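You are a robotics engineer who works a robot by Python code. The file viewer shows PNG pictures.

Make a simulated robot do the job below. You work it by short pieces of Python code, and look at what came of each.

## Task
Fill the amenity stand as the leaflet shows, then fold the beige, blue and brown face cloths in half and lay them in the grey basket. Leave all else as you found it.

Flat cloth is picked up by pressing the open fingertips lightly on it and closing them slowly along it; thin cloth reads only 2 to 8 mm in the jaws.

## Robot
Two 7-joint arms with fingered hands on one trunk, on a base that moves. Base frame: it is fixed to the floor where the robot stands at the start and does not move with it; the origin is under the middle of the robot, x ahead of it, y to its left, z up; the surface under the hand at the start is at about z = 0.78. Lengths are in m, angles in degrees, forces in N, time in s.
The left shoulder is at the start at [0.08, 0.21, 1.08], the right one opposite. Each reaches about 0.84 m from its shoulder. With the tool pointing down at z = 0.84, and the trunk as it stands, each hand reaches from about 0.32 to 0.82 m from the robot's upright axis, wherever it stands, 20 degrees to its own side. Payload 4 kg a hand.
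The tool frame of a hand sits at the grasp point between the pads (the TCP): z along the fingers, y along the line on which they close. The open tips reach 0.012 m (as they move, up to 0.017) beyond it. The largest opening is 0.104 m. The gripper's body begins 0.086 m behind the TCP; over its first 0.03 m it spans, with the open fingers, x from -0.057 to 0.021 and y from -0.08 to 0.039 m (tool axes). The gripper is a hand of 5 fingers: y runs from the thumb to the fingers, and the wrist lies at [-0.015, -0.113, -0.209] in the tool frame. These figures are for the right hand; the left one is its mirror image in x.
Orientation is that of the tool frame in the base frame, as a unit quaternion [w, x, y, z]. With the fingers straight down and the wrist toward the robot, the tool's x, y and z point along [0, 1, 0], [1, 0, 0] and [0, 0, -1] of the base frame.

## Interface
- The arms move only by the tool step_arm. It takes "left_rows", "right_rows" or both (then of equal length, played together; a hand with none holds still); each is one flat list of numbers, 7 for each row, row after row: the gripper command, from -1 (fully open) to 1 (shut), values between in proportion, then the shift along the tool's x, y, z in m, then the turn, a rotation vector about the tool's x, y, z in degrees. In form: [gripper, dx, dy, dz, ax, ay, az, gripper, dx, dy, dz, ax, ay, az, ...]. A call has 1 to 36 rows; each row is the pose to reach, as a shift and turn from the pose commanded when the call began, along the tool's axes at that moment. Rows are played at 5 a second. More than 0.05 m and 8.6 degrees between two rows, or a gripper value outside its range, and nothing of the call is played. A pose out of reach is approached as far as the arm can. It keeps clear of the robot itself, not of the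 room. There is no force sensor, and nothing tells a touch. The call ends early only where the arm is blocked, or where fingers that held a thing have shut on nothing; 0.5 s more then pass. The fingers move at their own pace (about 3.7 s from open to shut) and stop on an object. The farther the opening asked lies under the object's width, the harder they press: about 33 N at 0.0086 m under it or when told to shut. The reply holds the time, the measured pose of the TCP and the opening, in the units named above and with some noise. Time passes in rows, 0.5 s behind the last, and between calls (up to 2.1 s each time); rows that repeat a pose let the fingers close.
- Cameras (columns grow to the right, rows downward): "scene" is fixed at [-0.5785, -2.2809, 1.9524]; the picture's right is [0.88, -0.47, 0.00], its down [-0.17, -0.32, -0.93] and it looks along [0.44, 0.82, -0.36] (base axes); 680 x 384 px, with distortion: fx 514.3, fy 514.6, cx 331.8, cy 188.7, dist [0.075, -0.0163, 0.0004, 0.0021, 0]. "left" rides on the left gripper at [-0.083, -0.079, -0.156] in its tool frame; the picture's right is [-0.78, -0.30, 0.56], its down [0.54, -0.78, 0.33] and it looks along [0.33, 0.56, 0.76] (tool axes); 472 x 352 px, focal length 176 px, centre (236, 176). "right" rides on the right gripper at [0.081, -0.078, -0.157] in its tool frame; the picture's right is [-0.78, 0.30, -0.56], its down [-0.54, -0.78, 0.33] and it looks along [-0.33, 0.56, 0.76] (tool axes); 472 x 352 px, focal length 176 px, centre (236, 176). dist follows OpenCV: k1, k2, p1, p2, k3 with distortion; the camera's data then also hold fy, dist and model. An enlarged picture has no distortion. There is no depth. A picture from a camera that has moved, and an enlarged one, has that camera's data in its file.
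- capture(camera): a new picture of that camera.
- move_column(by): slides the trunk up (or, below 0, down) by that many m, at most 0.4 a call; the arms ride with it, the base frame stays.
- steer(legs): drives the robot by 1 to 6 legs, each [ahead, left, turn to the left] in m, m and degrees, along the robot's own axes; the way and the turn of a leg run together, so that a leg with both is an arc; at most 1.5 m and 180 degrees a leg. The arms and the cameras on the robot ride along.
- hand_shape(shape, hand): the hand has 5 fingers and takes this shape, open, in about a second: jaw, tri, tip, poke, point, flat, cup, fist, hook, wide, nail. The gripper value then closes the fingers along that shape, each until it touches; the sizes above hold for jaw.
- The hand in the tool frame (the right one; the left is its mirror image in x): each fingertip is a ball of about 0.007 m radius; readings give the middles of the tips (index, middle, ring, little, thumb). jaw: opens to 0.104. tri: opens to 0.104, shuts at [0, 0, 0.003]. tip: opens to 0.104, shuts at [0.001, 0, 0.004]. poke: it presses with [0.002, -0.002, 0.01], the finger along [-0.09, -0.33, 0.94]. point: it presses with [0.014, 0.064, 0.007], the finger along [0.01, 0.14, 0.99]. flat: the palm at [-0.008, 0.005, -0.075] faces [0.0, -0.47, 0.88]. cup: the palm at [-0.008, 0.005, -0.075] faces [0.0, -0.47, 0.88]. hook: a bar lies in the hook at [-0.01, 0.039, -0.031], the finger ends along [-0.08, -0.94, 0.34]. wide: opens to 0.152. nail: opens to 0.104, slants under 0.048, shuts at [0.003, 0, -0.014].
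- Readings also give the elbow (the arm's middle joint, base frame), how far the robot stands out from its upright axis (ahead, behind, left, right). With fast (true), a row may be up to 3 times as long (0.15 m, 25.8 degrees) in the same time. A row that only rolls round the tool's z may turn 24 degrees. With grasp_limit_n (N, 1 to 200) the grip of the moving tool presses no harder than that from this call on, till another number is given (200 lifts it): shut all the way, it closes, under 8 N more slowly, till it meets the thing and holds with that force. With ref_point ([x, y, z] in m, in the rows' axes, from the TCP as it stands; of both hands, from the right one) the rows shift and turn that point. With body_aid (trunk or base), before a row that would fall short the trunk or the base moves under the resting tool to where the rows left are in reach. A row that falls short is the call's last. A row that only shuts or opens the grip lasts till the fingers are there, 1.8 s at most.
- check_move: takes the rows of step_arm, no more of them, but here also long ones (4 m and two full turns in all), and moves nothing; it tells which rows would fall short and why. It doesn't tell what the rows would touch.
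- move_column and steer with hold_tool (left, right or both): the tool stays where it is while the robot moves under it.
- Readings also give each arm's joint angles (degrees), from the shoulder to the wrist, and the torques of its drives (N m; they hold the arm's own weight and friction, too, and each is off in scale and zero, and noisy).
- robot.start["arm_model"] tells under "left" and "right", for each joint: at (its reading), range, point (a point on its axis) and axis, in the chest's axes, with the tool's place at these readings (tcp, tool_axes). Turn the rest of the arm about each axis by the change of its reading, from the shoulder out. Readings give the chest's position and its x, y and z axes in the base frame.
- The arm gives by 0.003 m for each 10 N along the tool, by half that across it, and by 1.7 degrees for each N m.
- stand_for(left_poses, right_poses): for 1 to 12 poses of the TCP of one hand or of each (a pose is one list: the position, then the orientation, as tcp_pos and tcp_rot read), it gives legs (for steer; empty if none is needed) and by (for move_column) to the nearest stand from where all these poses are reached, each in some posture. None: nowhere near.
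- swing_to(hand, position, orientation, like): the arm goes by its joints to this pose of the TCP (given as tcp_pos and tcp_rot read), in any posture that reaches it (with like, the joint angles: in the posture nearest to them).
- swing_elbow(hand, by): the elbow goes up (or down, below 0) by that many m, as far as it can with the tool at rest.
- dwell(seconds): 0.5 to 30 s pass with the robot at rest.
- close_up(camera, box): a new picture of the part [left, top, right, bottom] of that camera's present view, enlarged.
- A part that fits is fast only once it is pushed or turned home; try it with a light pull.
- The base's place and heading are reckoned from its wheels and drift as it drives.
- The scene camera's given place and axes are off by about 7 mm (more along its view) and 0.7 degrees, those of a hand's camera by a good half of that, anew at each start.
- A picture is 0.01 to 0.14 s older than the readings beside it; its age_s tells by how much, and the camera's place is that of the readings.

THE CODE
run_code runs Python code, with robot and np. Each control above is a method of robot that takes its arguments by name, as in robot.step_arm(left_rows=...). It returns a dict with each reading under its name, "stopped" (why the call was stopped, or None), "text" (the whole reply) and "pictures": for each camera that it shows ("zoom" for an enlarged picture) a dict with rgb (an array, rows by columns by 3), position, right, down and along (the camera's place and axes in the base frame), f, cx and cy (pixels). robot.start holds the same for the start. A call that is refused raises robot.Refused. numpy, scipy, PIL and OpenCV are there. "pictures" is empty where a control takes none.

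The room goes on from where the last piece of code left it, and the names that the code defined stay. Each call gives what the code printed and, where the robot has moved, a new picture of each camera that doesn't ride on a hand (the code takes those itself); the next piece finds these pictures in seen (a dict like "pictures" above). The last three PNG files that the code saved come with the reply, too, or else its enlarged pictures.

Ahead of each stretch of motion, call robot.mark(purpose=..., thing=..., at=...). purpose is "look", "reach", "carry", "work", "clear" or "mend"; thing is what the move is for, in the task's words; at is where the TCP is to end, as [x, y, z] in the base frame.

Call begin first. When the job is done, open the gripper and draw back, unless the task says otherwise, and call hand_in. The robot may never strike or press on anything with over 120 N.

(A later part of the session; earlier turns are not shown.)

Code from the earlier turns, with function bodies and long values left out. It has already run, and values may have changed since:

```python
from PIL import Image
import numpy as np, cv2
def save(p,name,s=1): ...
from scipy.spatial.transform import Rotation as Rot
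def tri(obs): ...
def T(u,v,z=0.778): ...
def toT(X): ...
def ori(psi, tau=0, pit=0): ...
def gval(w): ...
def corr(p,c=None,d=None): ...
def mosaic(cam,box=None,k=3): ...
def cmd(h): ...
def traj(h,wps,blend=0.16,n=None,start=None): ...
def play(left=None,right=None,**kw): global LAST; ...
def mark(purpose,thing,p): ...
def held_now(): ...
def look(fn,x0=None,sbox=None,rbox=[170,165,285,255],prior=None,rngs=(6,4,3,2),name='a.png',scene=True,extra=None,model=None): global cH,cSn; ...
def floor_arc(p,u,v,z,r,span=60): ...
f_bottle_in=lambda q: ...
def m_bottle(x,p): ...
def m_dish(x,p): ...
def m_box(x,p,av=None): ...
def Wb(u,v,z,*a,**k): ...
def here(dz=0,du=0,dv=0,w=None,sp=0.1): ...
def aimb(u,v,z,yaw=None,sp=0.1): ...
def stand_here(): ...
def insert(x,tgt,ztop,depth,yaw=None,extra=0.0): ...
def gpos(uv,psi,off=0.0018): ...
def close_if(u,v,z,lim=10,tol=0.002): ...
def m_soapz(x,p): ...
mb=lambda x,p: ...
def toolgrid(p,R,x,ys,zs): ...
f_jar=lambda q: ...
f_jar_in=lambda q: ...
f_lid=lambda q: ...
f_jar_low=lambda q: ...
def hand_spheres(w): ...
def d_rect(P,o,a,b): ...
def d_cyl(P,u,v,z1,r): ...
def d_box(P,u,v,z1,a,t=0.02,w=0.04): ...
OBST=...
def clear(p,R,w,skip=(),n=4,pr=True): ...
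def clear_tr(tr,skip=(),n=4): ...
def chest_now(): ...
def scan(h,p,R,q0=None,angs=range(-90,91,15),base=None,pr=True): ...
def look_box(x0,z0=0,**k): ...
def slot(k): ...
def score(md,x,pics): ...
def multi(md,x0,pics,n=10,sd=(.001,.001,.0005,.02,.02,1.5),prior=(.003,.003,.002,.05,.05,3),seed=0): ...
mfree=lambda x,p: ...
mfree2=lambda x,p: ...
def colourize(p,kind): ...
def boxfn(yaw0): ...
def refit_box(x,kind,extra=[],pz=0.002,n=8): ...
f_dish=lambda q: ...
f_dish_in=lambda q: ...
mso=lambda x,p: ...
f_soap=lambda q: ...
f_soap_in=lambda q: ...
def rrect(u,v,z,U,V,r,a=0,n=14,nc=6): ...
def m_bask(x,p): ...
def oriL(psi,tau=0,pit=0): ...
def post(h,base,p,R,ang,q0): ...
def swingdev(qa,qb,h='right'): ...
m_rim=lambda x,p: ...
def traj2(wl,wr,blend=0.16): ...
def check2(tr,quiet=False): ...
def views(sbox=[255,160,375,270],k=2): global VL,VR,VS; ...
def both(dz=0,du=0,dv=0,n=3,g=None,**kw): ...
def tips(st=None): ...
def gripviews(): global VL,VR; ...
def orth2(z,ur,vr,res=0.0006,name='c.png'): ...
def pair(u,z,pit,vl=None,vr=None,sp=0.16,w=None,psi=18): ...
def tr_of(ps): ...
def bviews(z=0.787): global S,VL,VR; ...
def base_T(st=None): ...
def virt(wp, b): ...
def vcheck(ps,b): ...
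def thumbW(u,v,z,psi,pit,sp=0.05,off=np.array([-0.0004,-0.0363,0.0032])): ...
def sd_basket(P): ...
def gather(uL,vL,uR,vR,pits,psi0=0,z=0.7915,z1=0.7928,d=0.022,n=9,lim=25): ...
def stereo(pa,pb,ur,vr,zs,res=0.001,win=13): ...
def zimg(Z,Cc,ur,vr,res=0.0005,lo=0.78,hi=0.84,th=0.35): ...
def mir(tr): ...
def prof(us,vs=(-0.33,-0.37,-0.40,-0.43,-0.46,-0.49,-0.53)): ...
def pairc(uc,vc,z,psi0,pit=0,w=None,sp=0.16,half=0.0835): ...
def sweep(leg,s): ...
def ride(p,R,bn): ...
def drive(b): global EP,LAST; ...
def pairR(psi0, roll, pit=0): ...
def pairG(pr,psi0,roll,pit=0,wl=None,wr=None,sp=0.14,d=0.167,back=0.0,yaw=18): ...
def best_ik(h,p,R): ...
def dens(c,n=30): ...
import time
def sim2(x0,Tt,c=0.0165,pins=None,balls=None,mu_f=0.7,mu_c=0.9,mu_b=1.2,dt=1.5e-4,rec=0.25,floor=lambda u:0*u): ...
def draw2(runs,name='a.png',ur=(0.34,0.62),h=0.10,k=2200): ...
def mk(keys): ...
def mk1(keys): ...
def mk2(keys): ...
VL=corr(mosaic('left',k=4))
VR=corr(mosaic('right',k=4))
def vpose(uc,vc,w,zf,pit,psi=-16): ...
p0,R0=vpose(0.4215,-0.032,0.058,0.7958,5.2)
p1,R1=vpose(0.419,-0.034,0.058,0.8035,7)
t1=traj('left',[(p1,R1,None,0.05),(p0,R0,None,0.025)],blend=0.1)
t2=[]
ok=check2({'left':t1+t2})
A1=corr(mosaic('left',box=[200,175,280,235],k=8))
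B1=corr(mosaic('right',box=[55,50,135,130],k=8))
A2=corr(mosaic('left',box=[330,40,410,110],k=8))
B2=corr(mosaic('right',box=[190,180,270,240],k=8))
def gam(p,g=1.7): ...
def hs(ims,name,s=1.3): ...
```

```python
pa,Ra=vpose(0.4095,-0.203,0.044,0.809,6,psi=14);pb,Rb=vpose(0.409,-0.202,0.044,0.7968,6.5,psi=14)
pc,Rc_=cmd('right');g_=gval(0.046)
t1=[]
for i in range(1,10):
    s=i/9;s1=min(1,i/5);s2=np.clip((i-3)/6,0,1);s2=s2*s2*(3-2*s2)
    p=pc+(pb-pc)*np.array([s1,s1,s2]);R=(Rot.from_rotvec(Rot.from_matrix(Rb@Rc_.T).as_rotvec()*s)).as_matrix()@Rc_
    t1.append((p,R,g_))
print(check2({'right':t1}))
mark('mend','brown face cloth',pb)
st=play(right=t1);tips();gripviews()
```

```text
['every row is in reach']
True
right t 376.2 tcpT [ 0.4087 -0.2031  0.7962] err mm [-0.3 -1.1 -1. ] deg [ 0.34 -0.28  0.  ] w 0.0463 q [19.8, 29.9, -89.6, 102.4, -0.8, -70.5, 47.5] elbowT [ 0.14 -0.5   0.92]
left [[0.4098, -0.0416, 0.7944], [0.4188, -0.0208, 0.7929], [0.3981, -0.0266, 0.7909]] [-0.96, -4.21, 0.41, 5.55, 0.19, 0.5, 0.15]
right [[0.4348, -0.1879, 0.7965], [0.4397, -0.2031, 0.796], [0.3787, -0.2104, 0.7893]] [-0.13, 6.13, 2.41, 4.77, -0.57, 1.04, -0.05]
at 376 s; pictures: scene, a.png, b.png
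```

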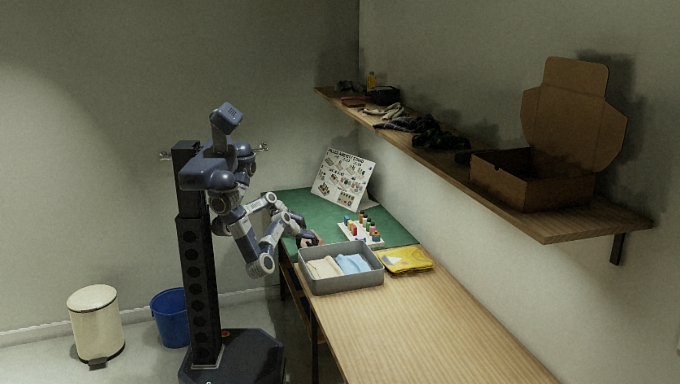

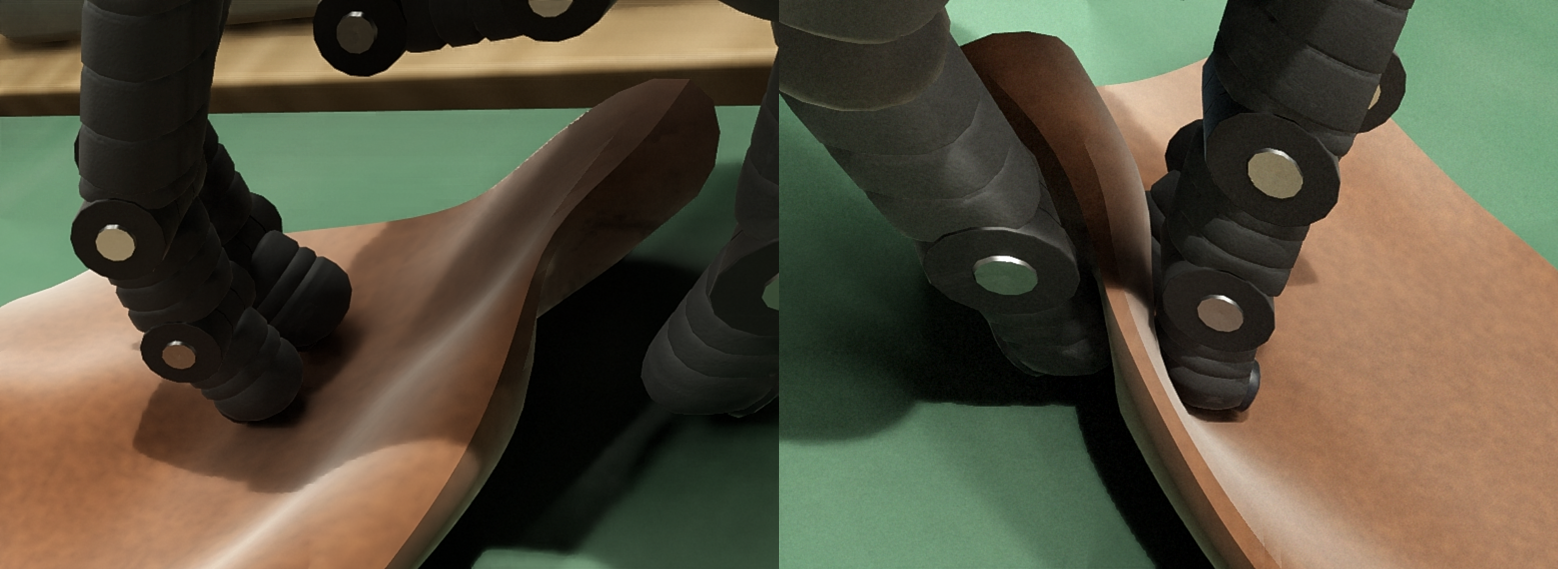

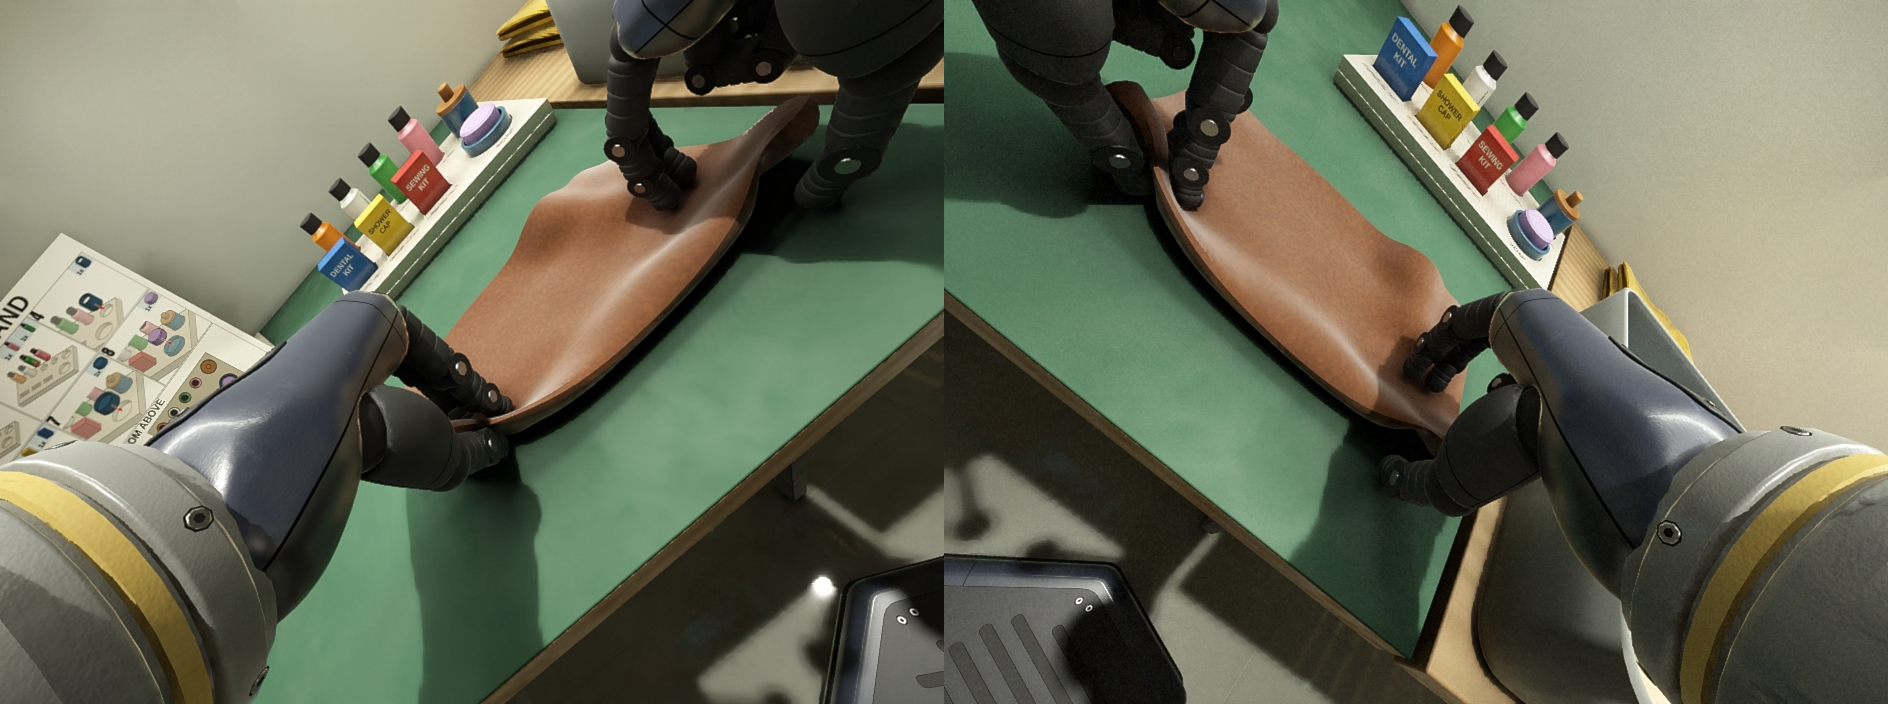

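```python
t2=[]
for i in range(1,10):
    s=min(1,i/8);w_=0.046*(1-s)+0.005*s
    p,R=vpose(0.409+0.004*s,-0.202,w_,0.7968+0.0008*s**2,6.5+4*s**1.7,psi=14);t2.append((p,R,1.0))
mark('reach','brown face cloth',t2[-1][0])
st=play(right=t2,grasp_limit_n=14);tips();gripviews();orth2(0.787,(0.34,0.62),(-0.30,0.06))
A1=corr(mosaic('left',box=[200,175,280,235],k=8));B1=corr(mosaic('right',box=[55,35,135,115],k=8))
A2=corr(mosaic('left',box=[330,40,410,110],k=8));B2=corr(mosaic('right',box=[190,180,270,240],k=8))
hs([gam(A2),gam(B2)],'b.png',1.4)
```

```text
right t 378.5 tcpT [ 0.4123 -0.2027  0.7991] err mm [-0.7 -0.7 -0.4] deg [ 0.03  0.05 -0.06] w 0.0 q [24.2, 27.8, -93.5, 103.4, -5.9, -66.4, 48.4] elbowT [ 0.13 -0.5   0.91]
left [[0.4098, -0.0413, 0.7947], [0.4187, -0.0205, 0.7933], [0.3981, -0.0263, 0.7912]] [-0.93, -4.11, 0.49, 6.01, 0.26, 0.58, 0.13]
right [[0.4146, -0.192, 0.7951], [0.4204, -0.209, 0.7957], [0.4011, -0.2051, 0.7931]] [-0.12, 5.06, 2.2, 4.76, -0.6, 0.76, -0.07]
at 379 s; pictures: scene, a.png, c.png, b.png
```

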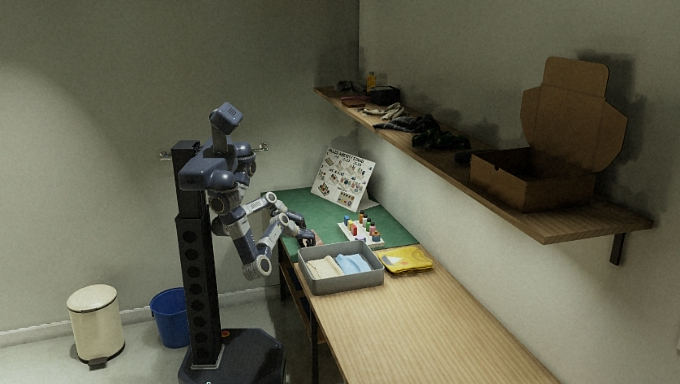

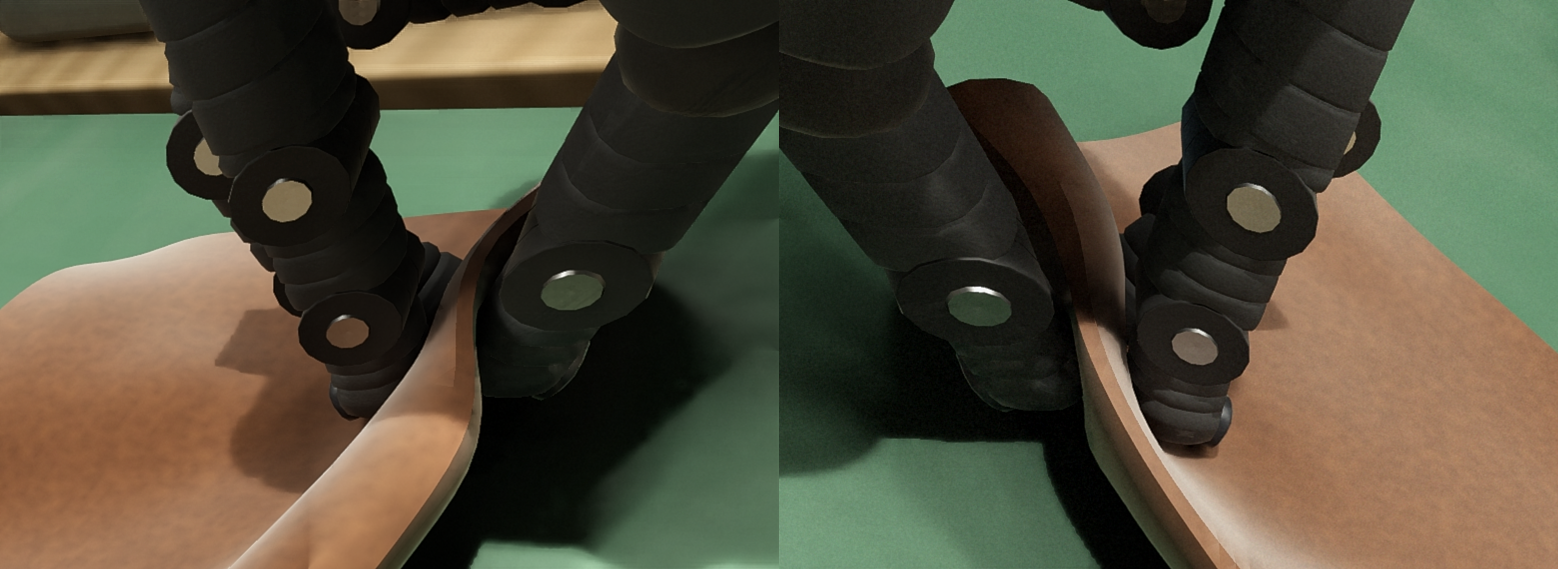

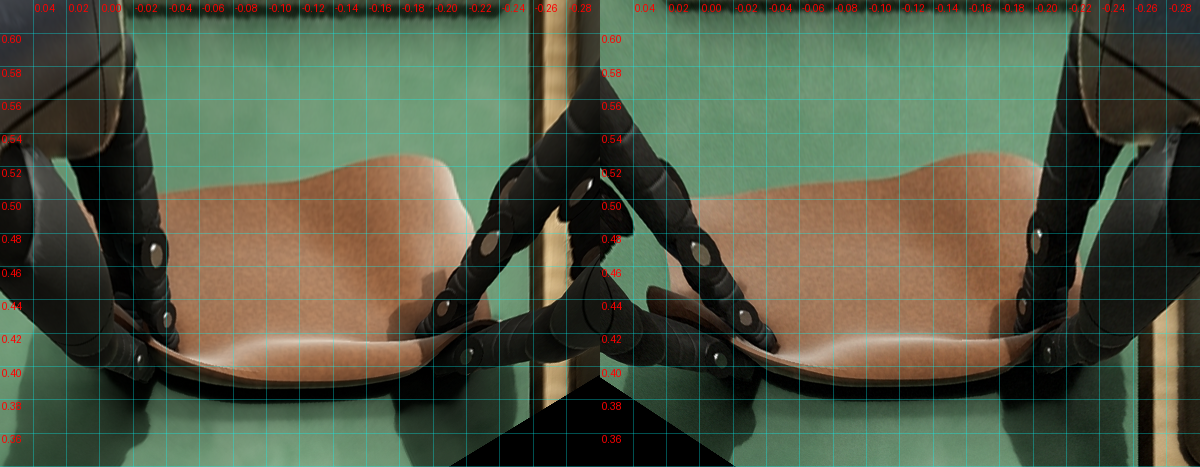

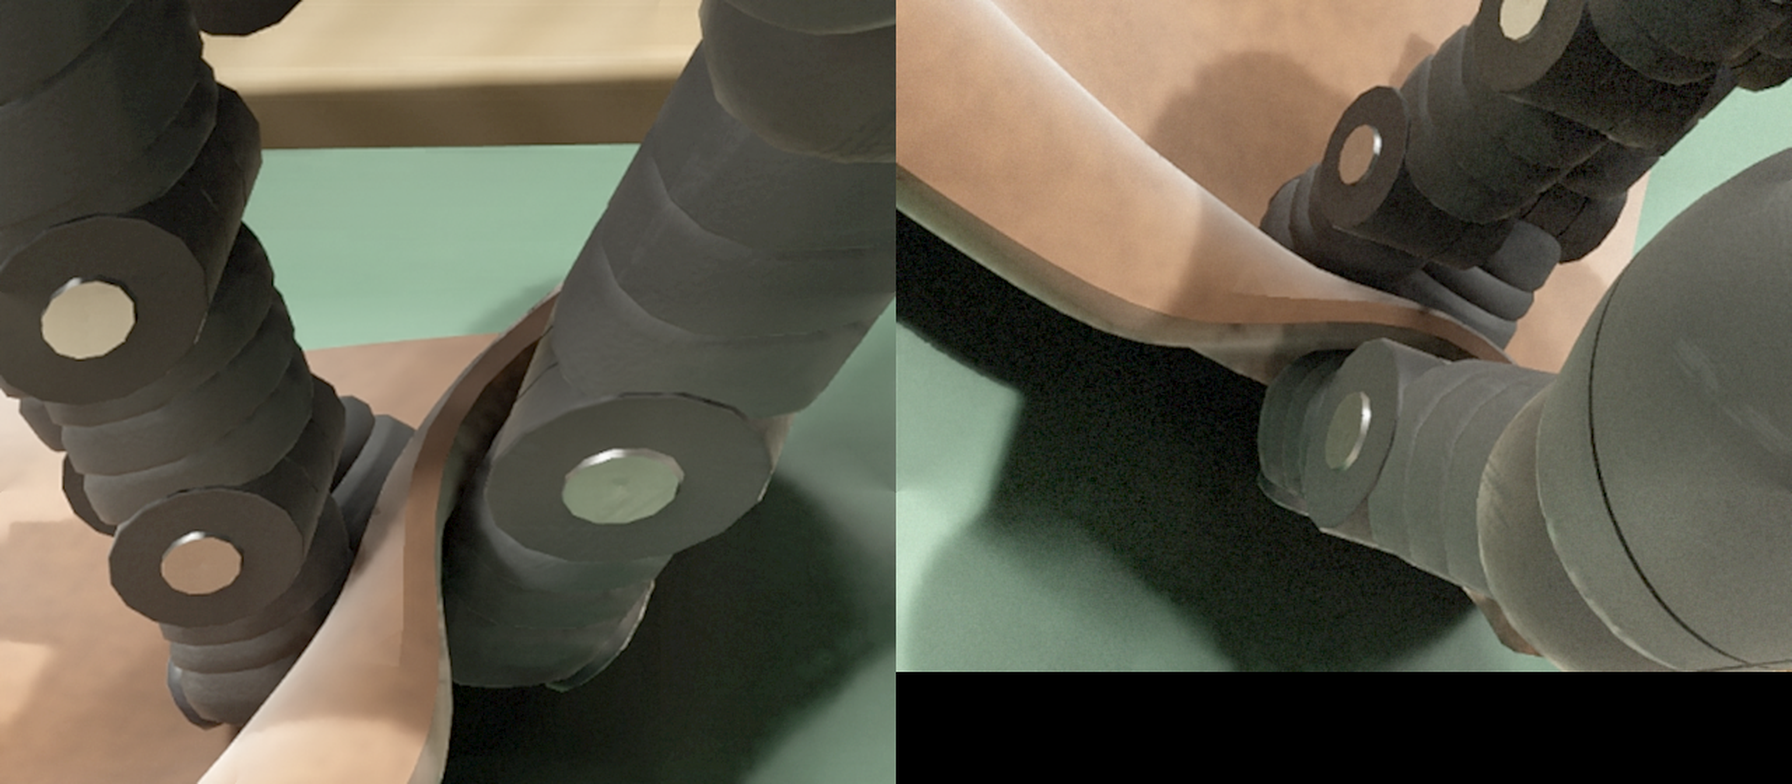

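```python
print(OBST.keys())
for ps in (14,16,18):
  for vl,vr_ in((-0.349,-0.524),(-0.352,-0.521)):
    for u,z,pit in((0.455,0.825,8),(0.575,0.825,3)):
        a,b=pair(u,z,pit,vl,vr_,psi=ps);print(ps,vl,vr_,u,clear(b[0],b[1],0.03,pr=False)[:2],clear(*mir(a[0],a[1]),0.03,pr=False)[:2] if False else '')
def P2(u,vc,z,pit,sp=0.16,w=None,half=0.087,psi=15): return pair(u,z,pit,vc+half,vc-half,sp=sp,w=w,psi=psi)
ps=[P2(0.435,-0.116,0.85,9,sp=0.10),P2(0.475,-0.12,0.925,6,sp=0.14),P2(0.49,-0.17,1.005,6,sp=0.18),P2(0.50,-0.30,1.02,6,sp=0.18),P2(0.51,-0.4365,1.005,6,sp=0.15)]
tr=tr_of(ps);print(len(tr['left']));check2(tr)
```

```text
dict_keys(['wallL', 'wallB', 'leaflet', 'rail', 'stand', 'mat', 'jar', 'basket', 'red', 'yel', 'blue', 'dish', 'b1', 'b2', 'b3', 'b4'])
14 -0.349 -0.524 0.455 [(7.8, 'basket', 'little0'), (28.9, 'mat', 'thumb0')] 
14 -0.349 -0.524 0.575 [(9.0, 'basket', 'little0'), (30.8, 'mat', 'thumb0')] 
14 -0.352 -0.521 0.455 [(10.1, 'basket', 'little0'), (28.9, 'mat', 'thumb0')] 
14 -0.352 -0.521 0.575 [(11.3, 'basket', 'little0'), (30.8, 'mat', 'thumb0')] 
16 -0.349 -0.524 0.455 [(7.8, 'basket', 'little0'), (28.9, 'mat', 'thumb0')] 
16 -0.349 -0.524 0.575 [(9.1, 'basket', 'little0'), (30.8, 'mat', 'thumb0')] 
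16 -0.352 -0.521 0.455 [(10.1, 'basket', 'little0'), (28.9, 'mat', 'thumb0')] 
16 -0.352 -0.521 0.575 [(11.4, 'basket', 'little0'), (30.8, 'mat', 'thumb0')] 
18 -0.349 -0.524 0.455 [(7.9, 'basket', 'little0'), (28.9, 'mat', 'thumb0')] 
18 -0.349 -0.524 0.575 [(9.3, 'basket', 'little0'), (30.8, 'mat', 'thumb0')] 
18 -0.352 -0.521 0.455 [(10.2, 'basket', 'little0'), (28.9, 'mat', 'thumb0')] 
18 -0.352 -0.521 0.575 [(11.6, 'basket', 'little0'), (30.8, 'mat', 'thumb0')] 
21
['every row is in reach']
at 379 s; pictures: scene
```

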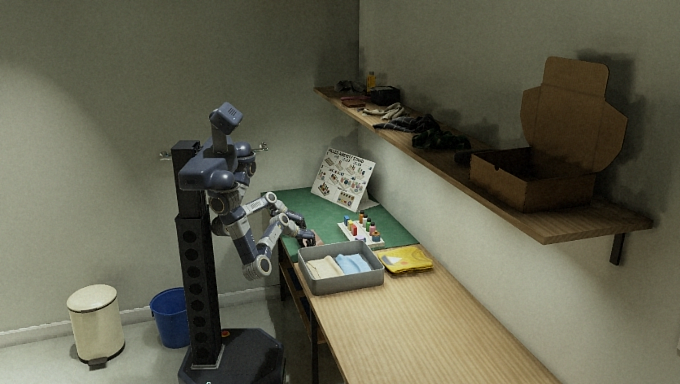

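```python
ps=[P2(0.435,-0.116,0.85,9,sp=0.10),P2(0.475,-0.118,0.925,6,sp=0.14),P2(0.49,-0.155,1.01,6,sp=0.18),P2(0.505,-0.30,1.025,6,sp=0.18),P2(0.53,-0.4365,1.00,6,sp=0.15,half=0.086)]
tr=tr_of(ps)
print([toT((a[0]+b[0])/2).round(3).tolist() for a,b in zip(tr['left'],tr['right'])][4:14])
ext=[P2(*a,half=0.086) for a in((0.575,-0.4365,0.945,5),(0.52,-0.4365,0.88,6),(0.46,-0.4365,0.83,8))]
trx={h:list(tr[h])+[(e[i][0],e[i][1],1.0) for e in ext] for i,h in enumerate(('left','right'))}
if check2(trx):
    mark('carry','brown face cloth',ps[-1][1][0])
    st=play(**tr);tips();gripviews()
    S=corr(mosaic('scene',box=[285,185,395,295],k=6));save(S,'c.png',1.6)
```

```text
[[0.44, -0.116, 0.859], [0.453, -0.117, 0.883], [0.465, -0.118, 0.908], [0.475, -0.124, 0.935], [0.482, -0.136, 0.966], [0.488, -0.153, 0.994], [0.492, -0.18, 1.01], [0.496, -0.213, 1.016], [0.5, -0.249, 1.02], [0.504, -0.283, 1.022]]
['every row is in reach']
left t 384.1 tcpT [ 0.5296 -0.35    1.0007] err mm [-0.4  0.5  0.7] deg [-0.07  0.03  0.06] w 0.0 q [1.4, 62.1, -53.6, 91.5, 15.2, -102.9, 56.0] elbowT [ 0.41 -0.05  1.03]
right t 384.1 tcpT [ 0.5288 -0.5229  1.0005] err mm [-1.2 -0.4  0.5] deg [-0.15 -0.34  0.11] w 0.0 q [37.7, 59.4, -45.8, 87.5, 54.6, -82.3, -7.1] elbowT [ 0.17 -0.61  1.01]
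left [[0.5285, -0.3612, 0.9969], [0.5377, -0.3405, 0.995], [0.5173, -0.3469, 0.9942]] [-1.85, 10.96, 4.18, 3.06, -0.77, 0.65, 0.26]
right [[0.5304, -0.5139, 0.9964], [0.537, -0.528, 0.9962], [0.5183, -0.526, 0.9951]] [0.38, 13.12, 3.8, 3.2, -0.06, 1.24, -0.08]
at 384 s; pictures: scene, a.png, b.png, c.png
```

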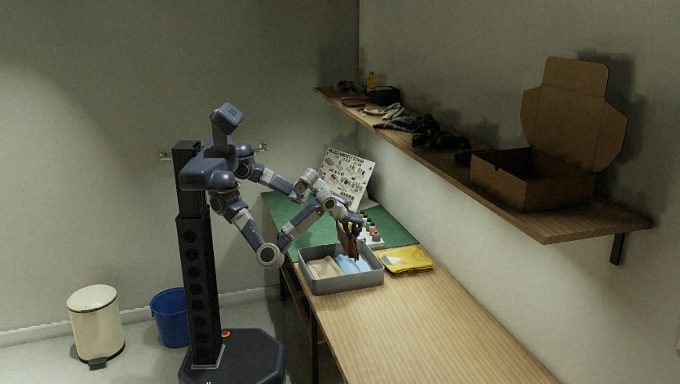

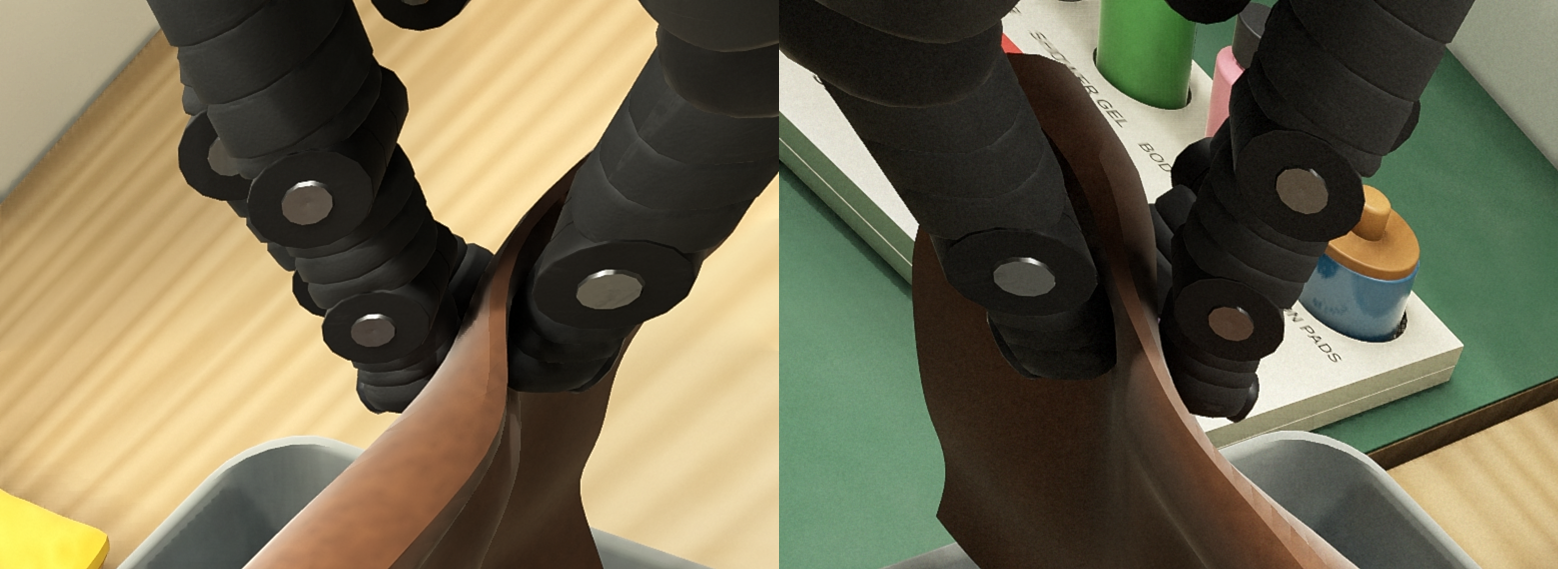

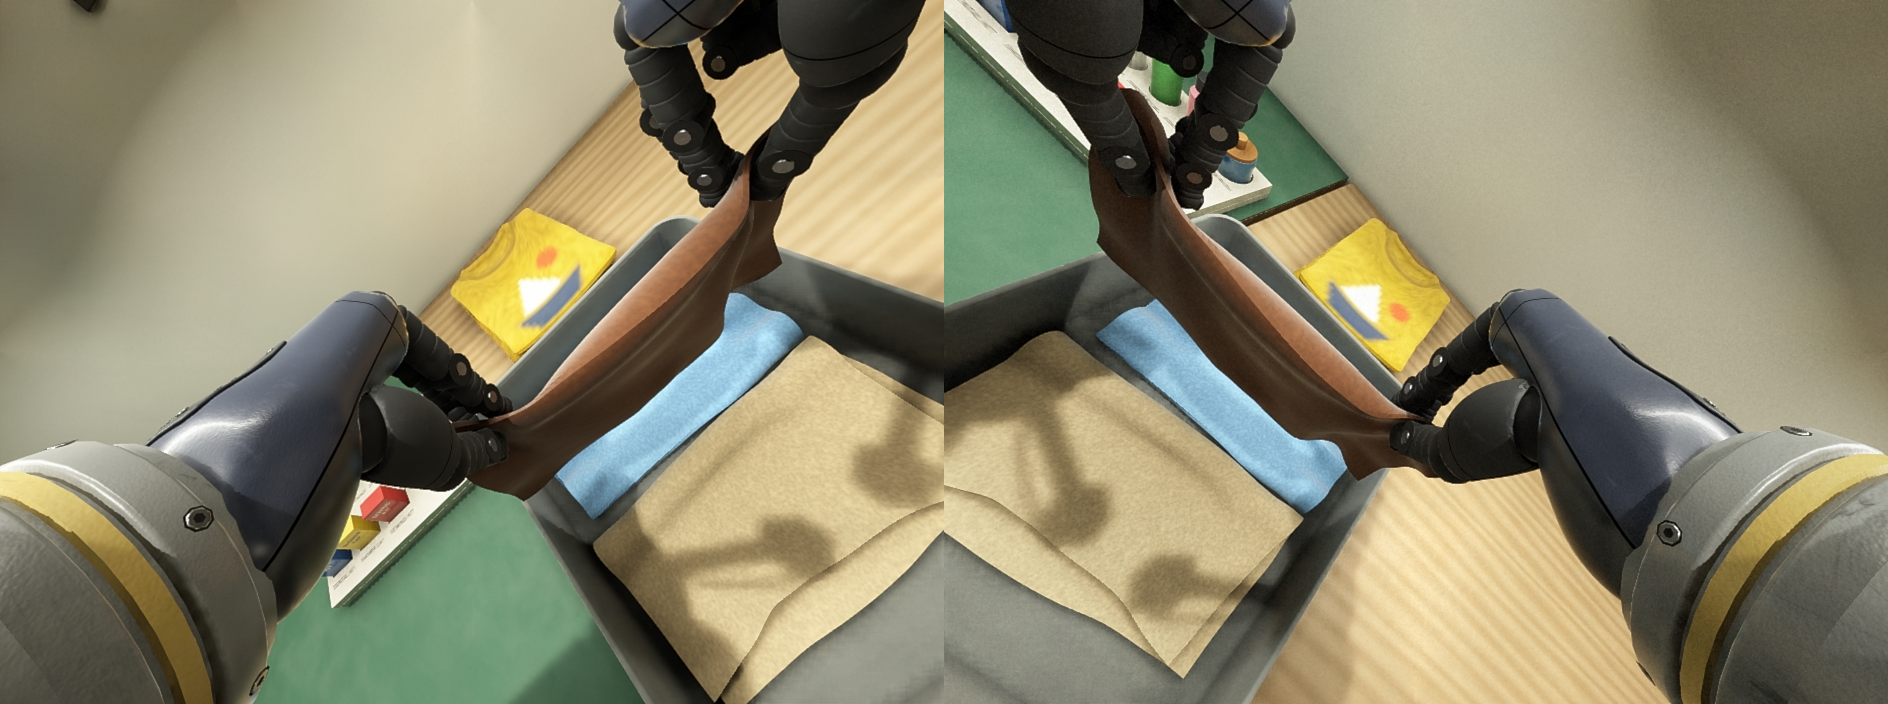

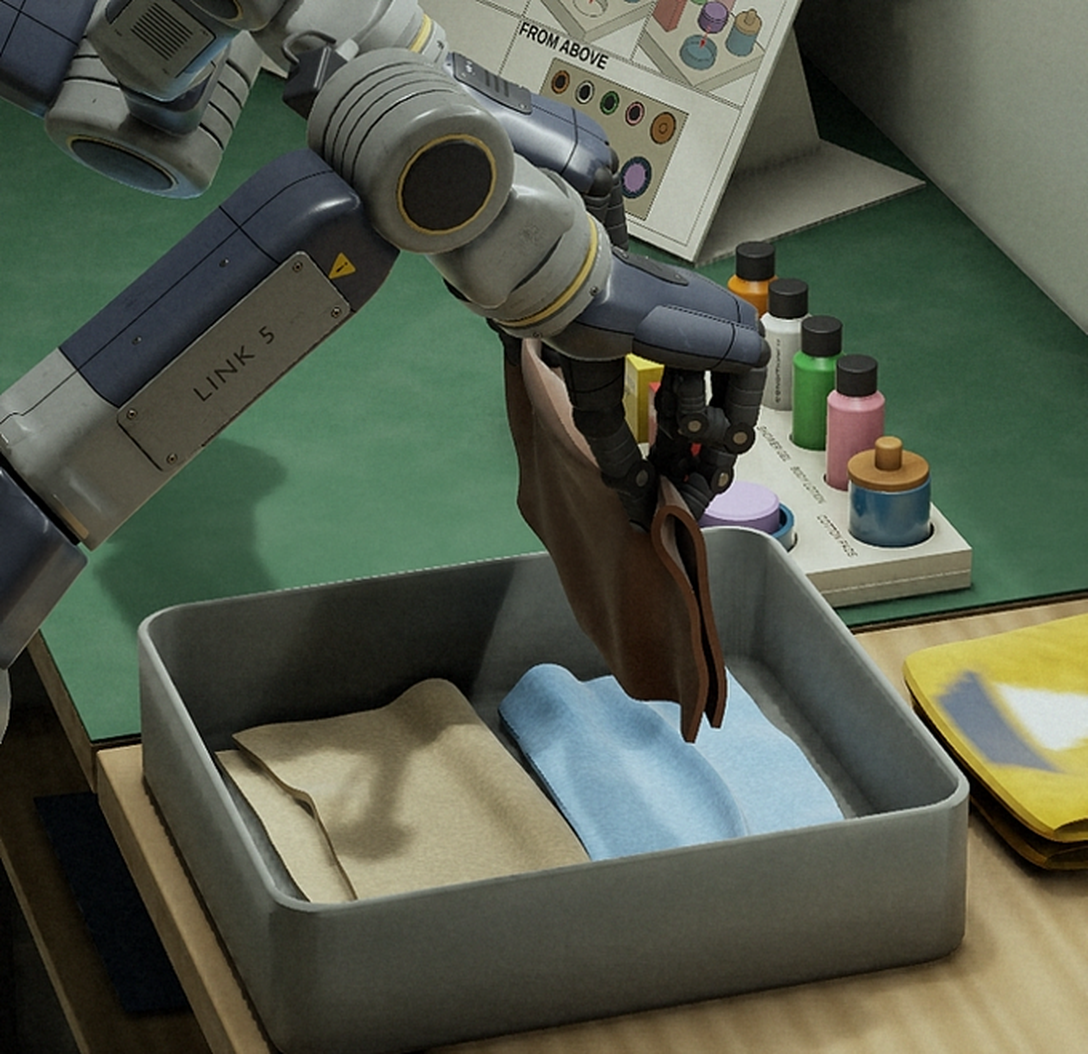

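```python
for nm,a,b in(('nearL',(467,483),(154,242)),('nearR',(781,263),(1421-944,477)),('kinkR',(723,330),(1358-944,480)),('kinkL',(526,500),(1165-944,320))):
    X,e=tri([(VL,*a),(VR,*b)]);print(nm,toT(X).round(4),np.round(e,4))
A=corr(mosaic('left',box=[220,60,410,260],k=5));B=corr(mosaic('right',box=[60,35,255,255],k=5))
hs([gam(A,1.8),gam(B,1.8)],'a.png',0.95);print(A['rgb'].shape,B['rgb'].shape)
S=corr(mosaic('scene',box=[325,210,375,270],k=6));Image.fromarray(gam(S,1.6)).resize((900,1080),Image.LANCZOS).save('b.png')
```

```text
nearL [ 0.5152 -0.3249  0.9587] [0.022 0.022]
nearR [ 0.5088 -0.5334  0.9697] [0.0242 0.0242]
kinkR [ 0.6882 -0.6529  0.5045] [0.0251 0.0251]
kinkL [  42.807    37.1692 -102.0861] [0.0097 0.0097]
(1000, 950, 3) (1100, 975, 3)
at 384 s; pictures: a.png, b.png
```

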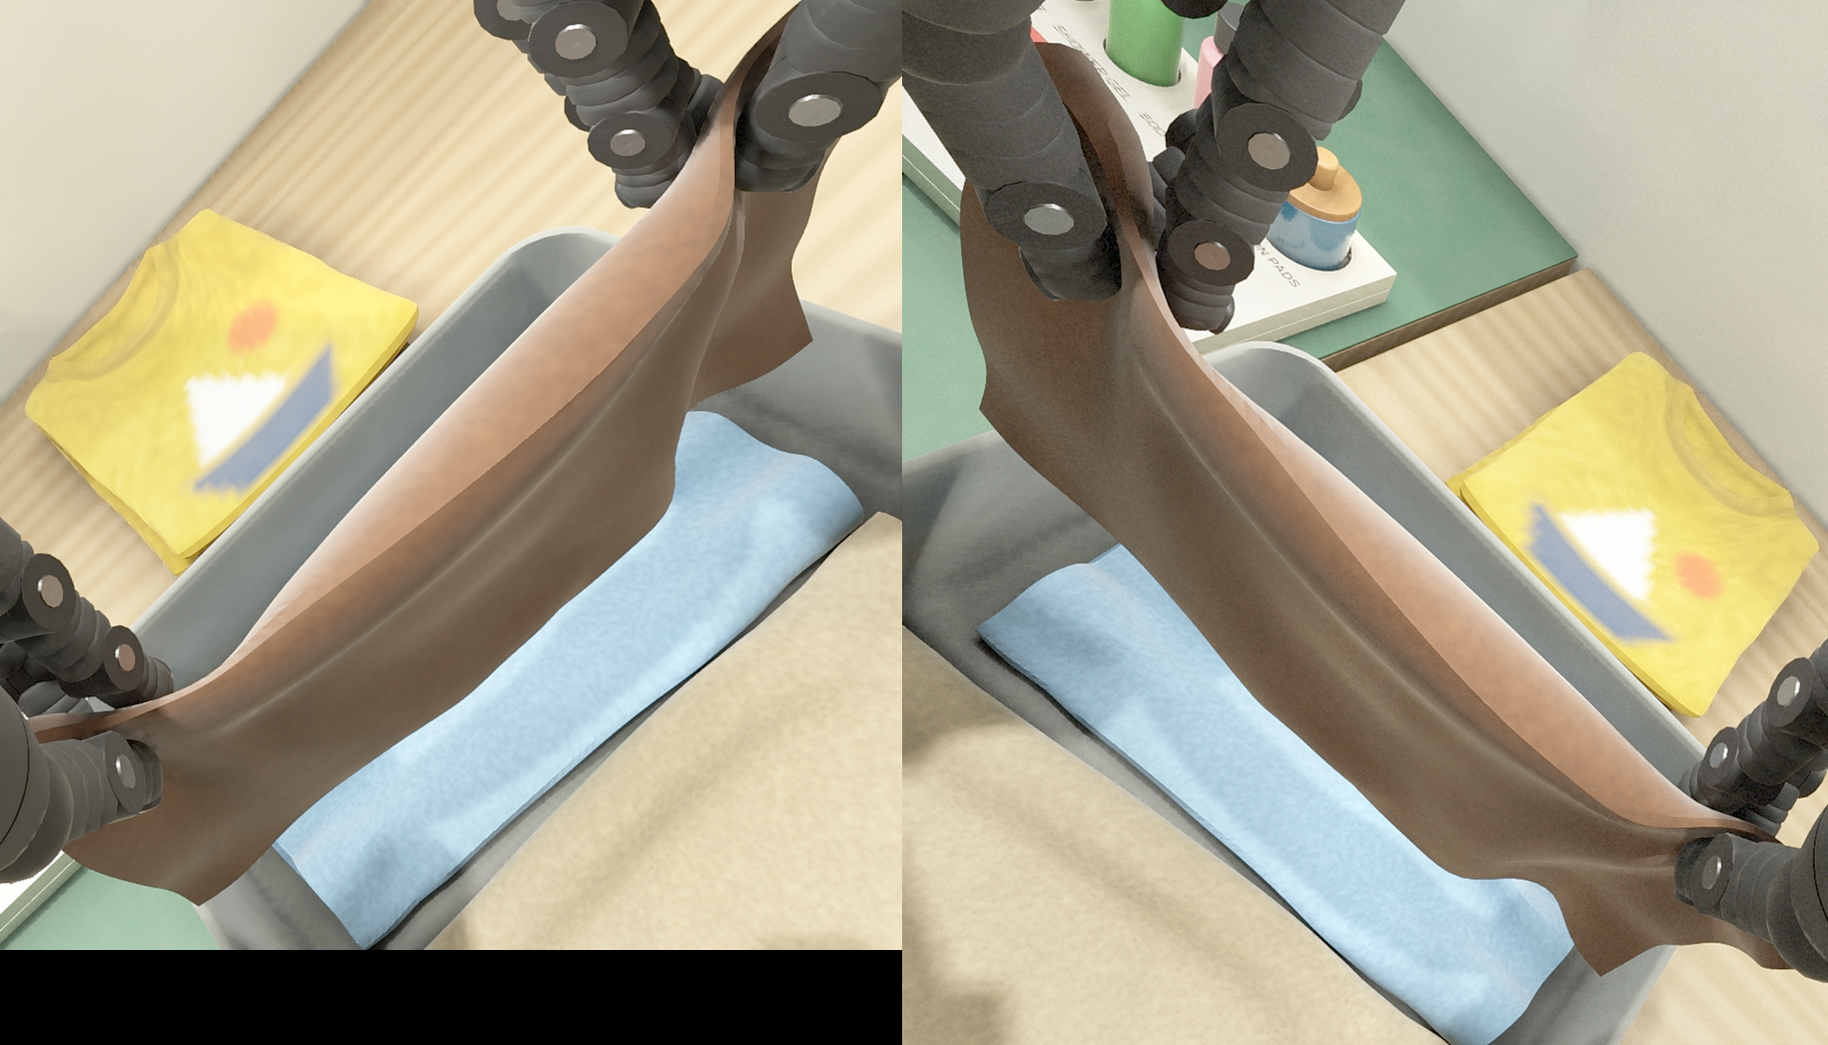

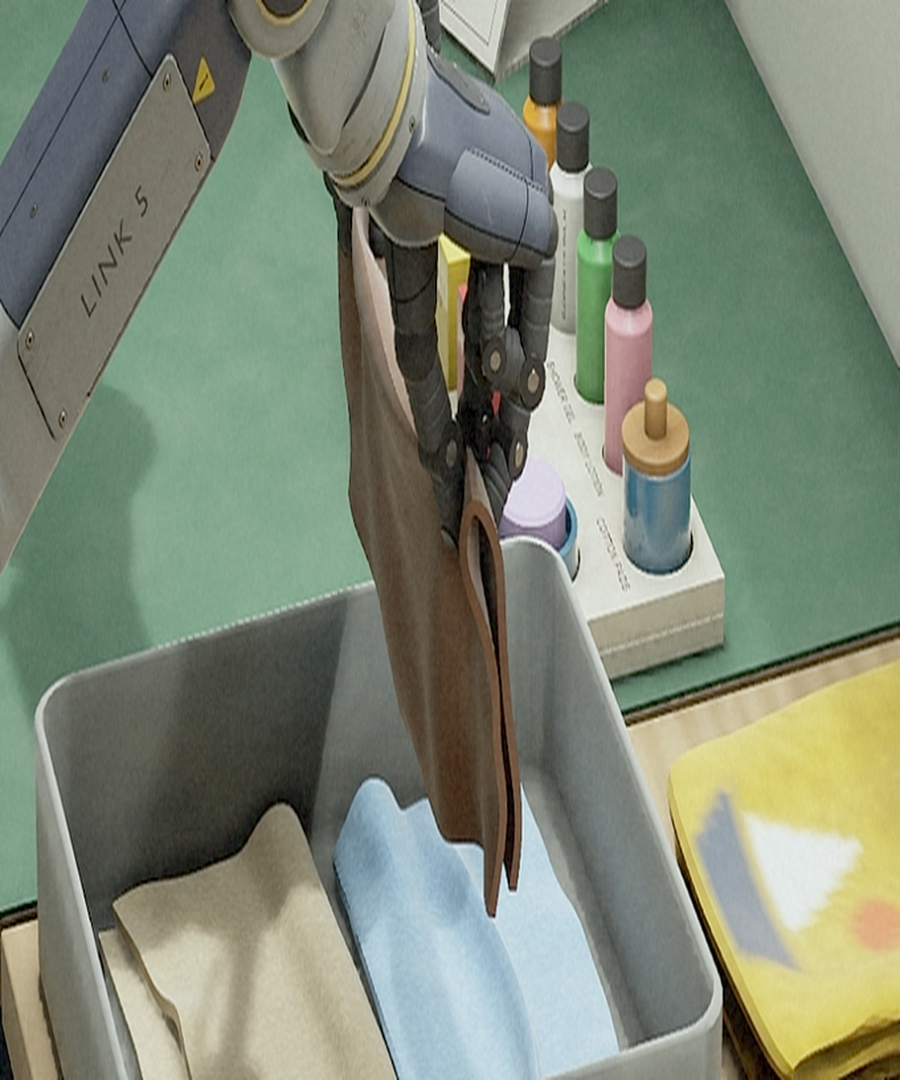

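```python
k=1/0.95
for nm,a,b in(('nearL',(199,905),(979,408)),('nearR',(812,340),(1601,976)),('kinkR',(668,510),(1462,875))):
    X,e=tri([(A,a[0]*k,a[1]*k),(B,b[0]*k-950,b[1]*k)]);print(nm,toT(X).round(4),np.round(e,4))
ca=np.array([(250,870),(320,800),(400,745),(470,697),(560,610),(620,560)])*k
cb=np.array([(1010,450),(1100,520),(1170,600),(1250,690),(1330,760),(1400,830),(1450,872),(1520,880)])*k-[950,0];db=dens(cb)
for a in ca:
    r=[tri([(A,*a),(B,*b)]) for b in db];e=np.array([x[1][0] for x in r]);i=e.argmin();print(toT(r[i][0]).round(4),round(e[i],4))
fl=lambda u:np.interp(u,[0.37,0.45,0.485,0.50,0.508,0.515,0.53,0.56,0.572,0.586,0.60,0.635],[0,0,0.012,0.009,0.006,0.009,0.012,0.001,0.001,0.006,0.001,0.0])
def lay(path,rel,c_=0.015,mu=1.0):
    K=np.array(path);T1=K[-1,0];Rr=np.array(rel)
    ss=np.linspace(0,0.25,51);s0=0.128;x=np.c_[K[0,1]+np.where(ss<s0,-0.002,0.002)*np.minimum(1,np.abs(ss-s0)/0.004),K[0,2]+0.015-np.abs(ss-s0)]
    def balls(t):
        if t<T1:u,z=[np.interp(t,K[:,0],K[:,i]) for i in(1,2)];w=0.0072
        else:u,z,w=[np.interp(t-T1,Rr[:,0],Rr[:,i]) for i in(1,2,3)]
        a,b=u-w/2-0.007,u+w/2+0.007
        return [np.array([a,z-0.001]),np.array([a-0.004,z+0.008]),np.array([b,z+0.001]),np.array([b+0.006,z+0.01])]
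    return sim2(x,T1+Rr[-1,0],c=c_,mu_c=mu,mu_f=mu,balls=balls,rec=0.3,floor=fl),T1
runs=[];t0=time.time()
for ue,ze in((0.482,0.034),(0.476,0.03)):
    path=[(0,0.595,0.135),(0.3,0.595,0.135),(0.9,0.565,0.11),(1.5,0.525,0.078),(2.1,0.495,0.05),(2.5,ue,ze),(2.7,ue,ze)]
    o,T1=lay(path,[(0,ue,ze,0.0072),(0.6,ue-0.012,ze+0.002,0.035),(1.0,ue-0.014,0.08,0.035),(1.5,ue-0.014,0.08,0.035)]);runs+=[o[:6],o[5:10],o[9:]]
draw2(runs,ur=(0.40,0.66),h=0.16);print(time.time()-t0)
```

```text
nearL [ 0.526  -0.3076  0.8956] [0.0001 0.0001]
nearR [ 0.5308 -0.5532  0.8876] [0.0001 0.0001]
kinkR [ 0.5295 -0.4972  0.8723] [0.001 0.001]
[ 0.5187 -0.3316  0.9071] 0.0
[ 0.5195 -0.3619  0.9086] 0.0
[ 0.48   -0.3949  0.9996] 0.0
[ 0.4659 -0.4081  1.0314] 0.0
[ 0.5092 -0.4448  0.9206] 0.0
[ 0.5114 -0.4658  0.9129] 0.0
14.079655170440674
at 384 s; pictures: a.png
```

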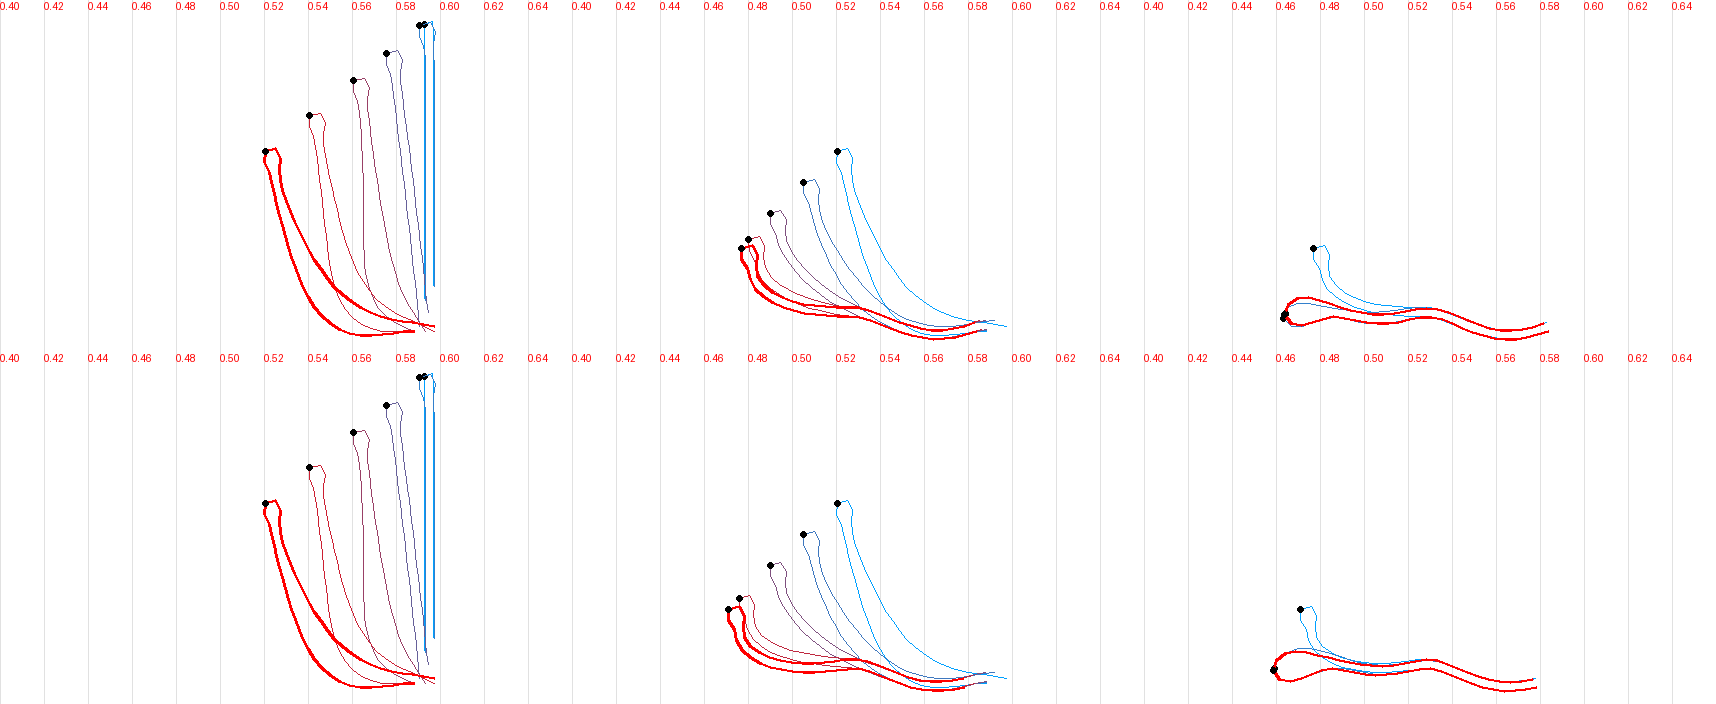

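```python
vc=-0.4385
ps=[P2(u,vc,z,pit,sp=sp,half=0.0862) for u,z,pit,sp in((0.578,0.968,5,0.10),(0.594,0.935,4,0.07),(0.559,0.906,4,0.06),(0.520,0.874,5,0.06),(0.491,0.848,6,0.06),(0.477,0.832,7,0.05))]
tr=tr_of(ps);print(len(tr['left']))
print([toT((a[0]+b[0])/2).round(3)[[0,2]].tolist() for a,b in zip(tr['left'],tr['right'])])
clear_tr(tr['right']);clear_tr(mir(tr['left']),skip=[k for k in OBST if k!='basket'])
if check2(tr):
    mark('carry','brown face cloth',ps[-1][1][0])
    st=play(**tr);tips();bviews(0.80)
```

```text
23
[[0.531, 0.999], [0.537, 0.996], [0.55, 0.987], [0.565, 0.976], [0.577, 0.965], [0.585, 0.953], [0.589, 0.941], [0.588, 0.932], [0.58, 0.924], [0.571, 0.916], [0.562, 0.909], [0.553, 0.901], [0.544, 0.894], [0.535, 0.886], [0.526, 0.879], [0.517, 0.871], [0.508, 0.864], [0.5, 0.856], [0.492, 0.848], [0.485, 0.841], [0.48, 0.835], [0.477, 0.832], [0.477, 0.832]]
[(13.1, 'basket', 'little0', 22), (38.1, 'mat', 'thumb0', 22), (279.2, 'stand', 'index1', 16), (305.8, 'dish', 'index1', 12)]
[(15.5, 'basket', 'little0', 22)]
['every row is in reach']
left t 389.4 tcpT [ 0.4768 -0.3519  0.8326] err mm [-0.2  0.4  0.6] deg [-0.04 -0.15 -0.16] w 0.0 q [6.3, 38.8, -70.1, 91.7, -4.0, -87.0, 67.2] elbowT [ 0.34 -0.01  0.94]
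right t 389.4 tcpT [ 0.4764 -0.5245  0.8322] err mm [-0.6  0.2  0.2] deg [-0.14 -0.02 -0.28] w 0.0 q [52.7, 31.4, -56.6, 91.5, 44.7, -67.2, -24.5] elbowT [ 0.07 -0.54  0.92]
left [[0.4759, -0.3631, 0.8288], [0.4851, -0.3424, 0.827], [0.4646, -0.3489, 0.8259]] [-1.5, 8.13, 3.78, 5.05, -0.75, 0.36, 0.2]
right [[0.478, -0.5155, 0.8282], [0.4847, -0.5295, 0.828], [0.4661, -0.5276, 0.8266]] [0.85, 8.73, 2.15, 5.39, 0.19, 1.29, -0.06]
at 389 s; pictures: scene, a.png, b.png, c.png
```

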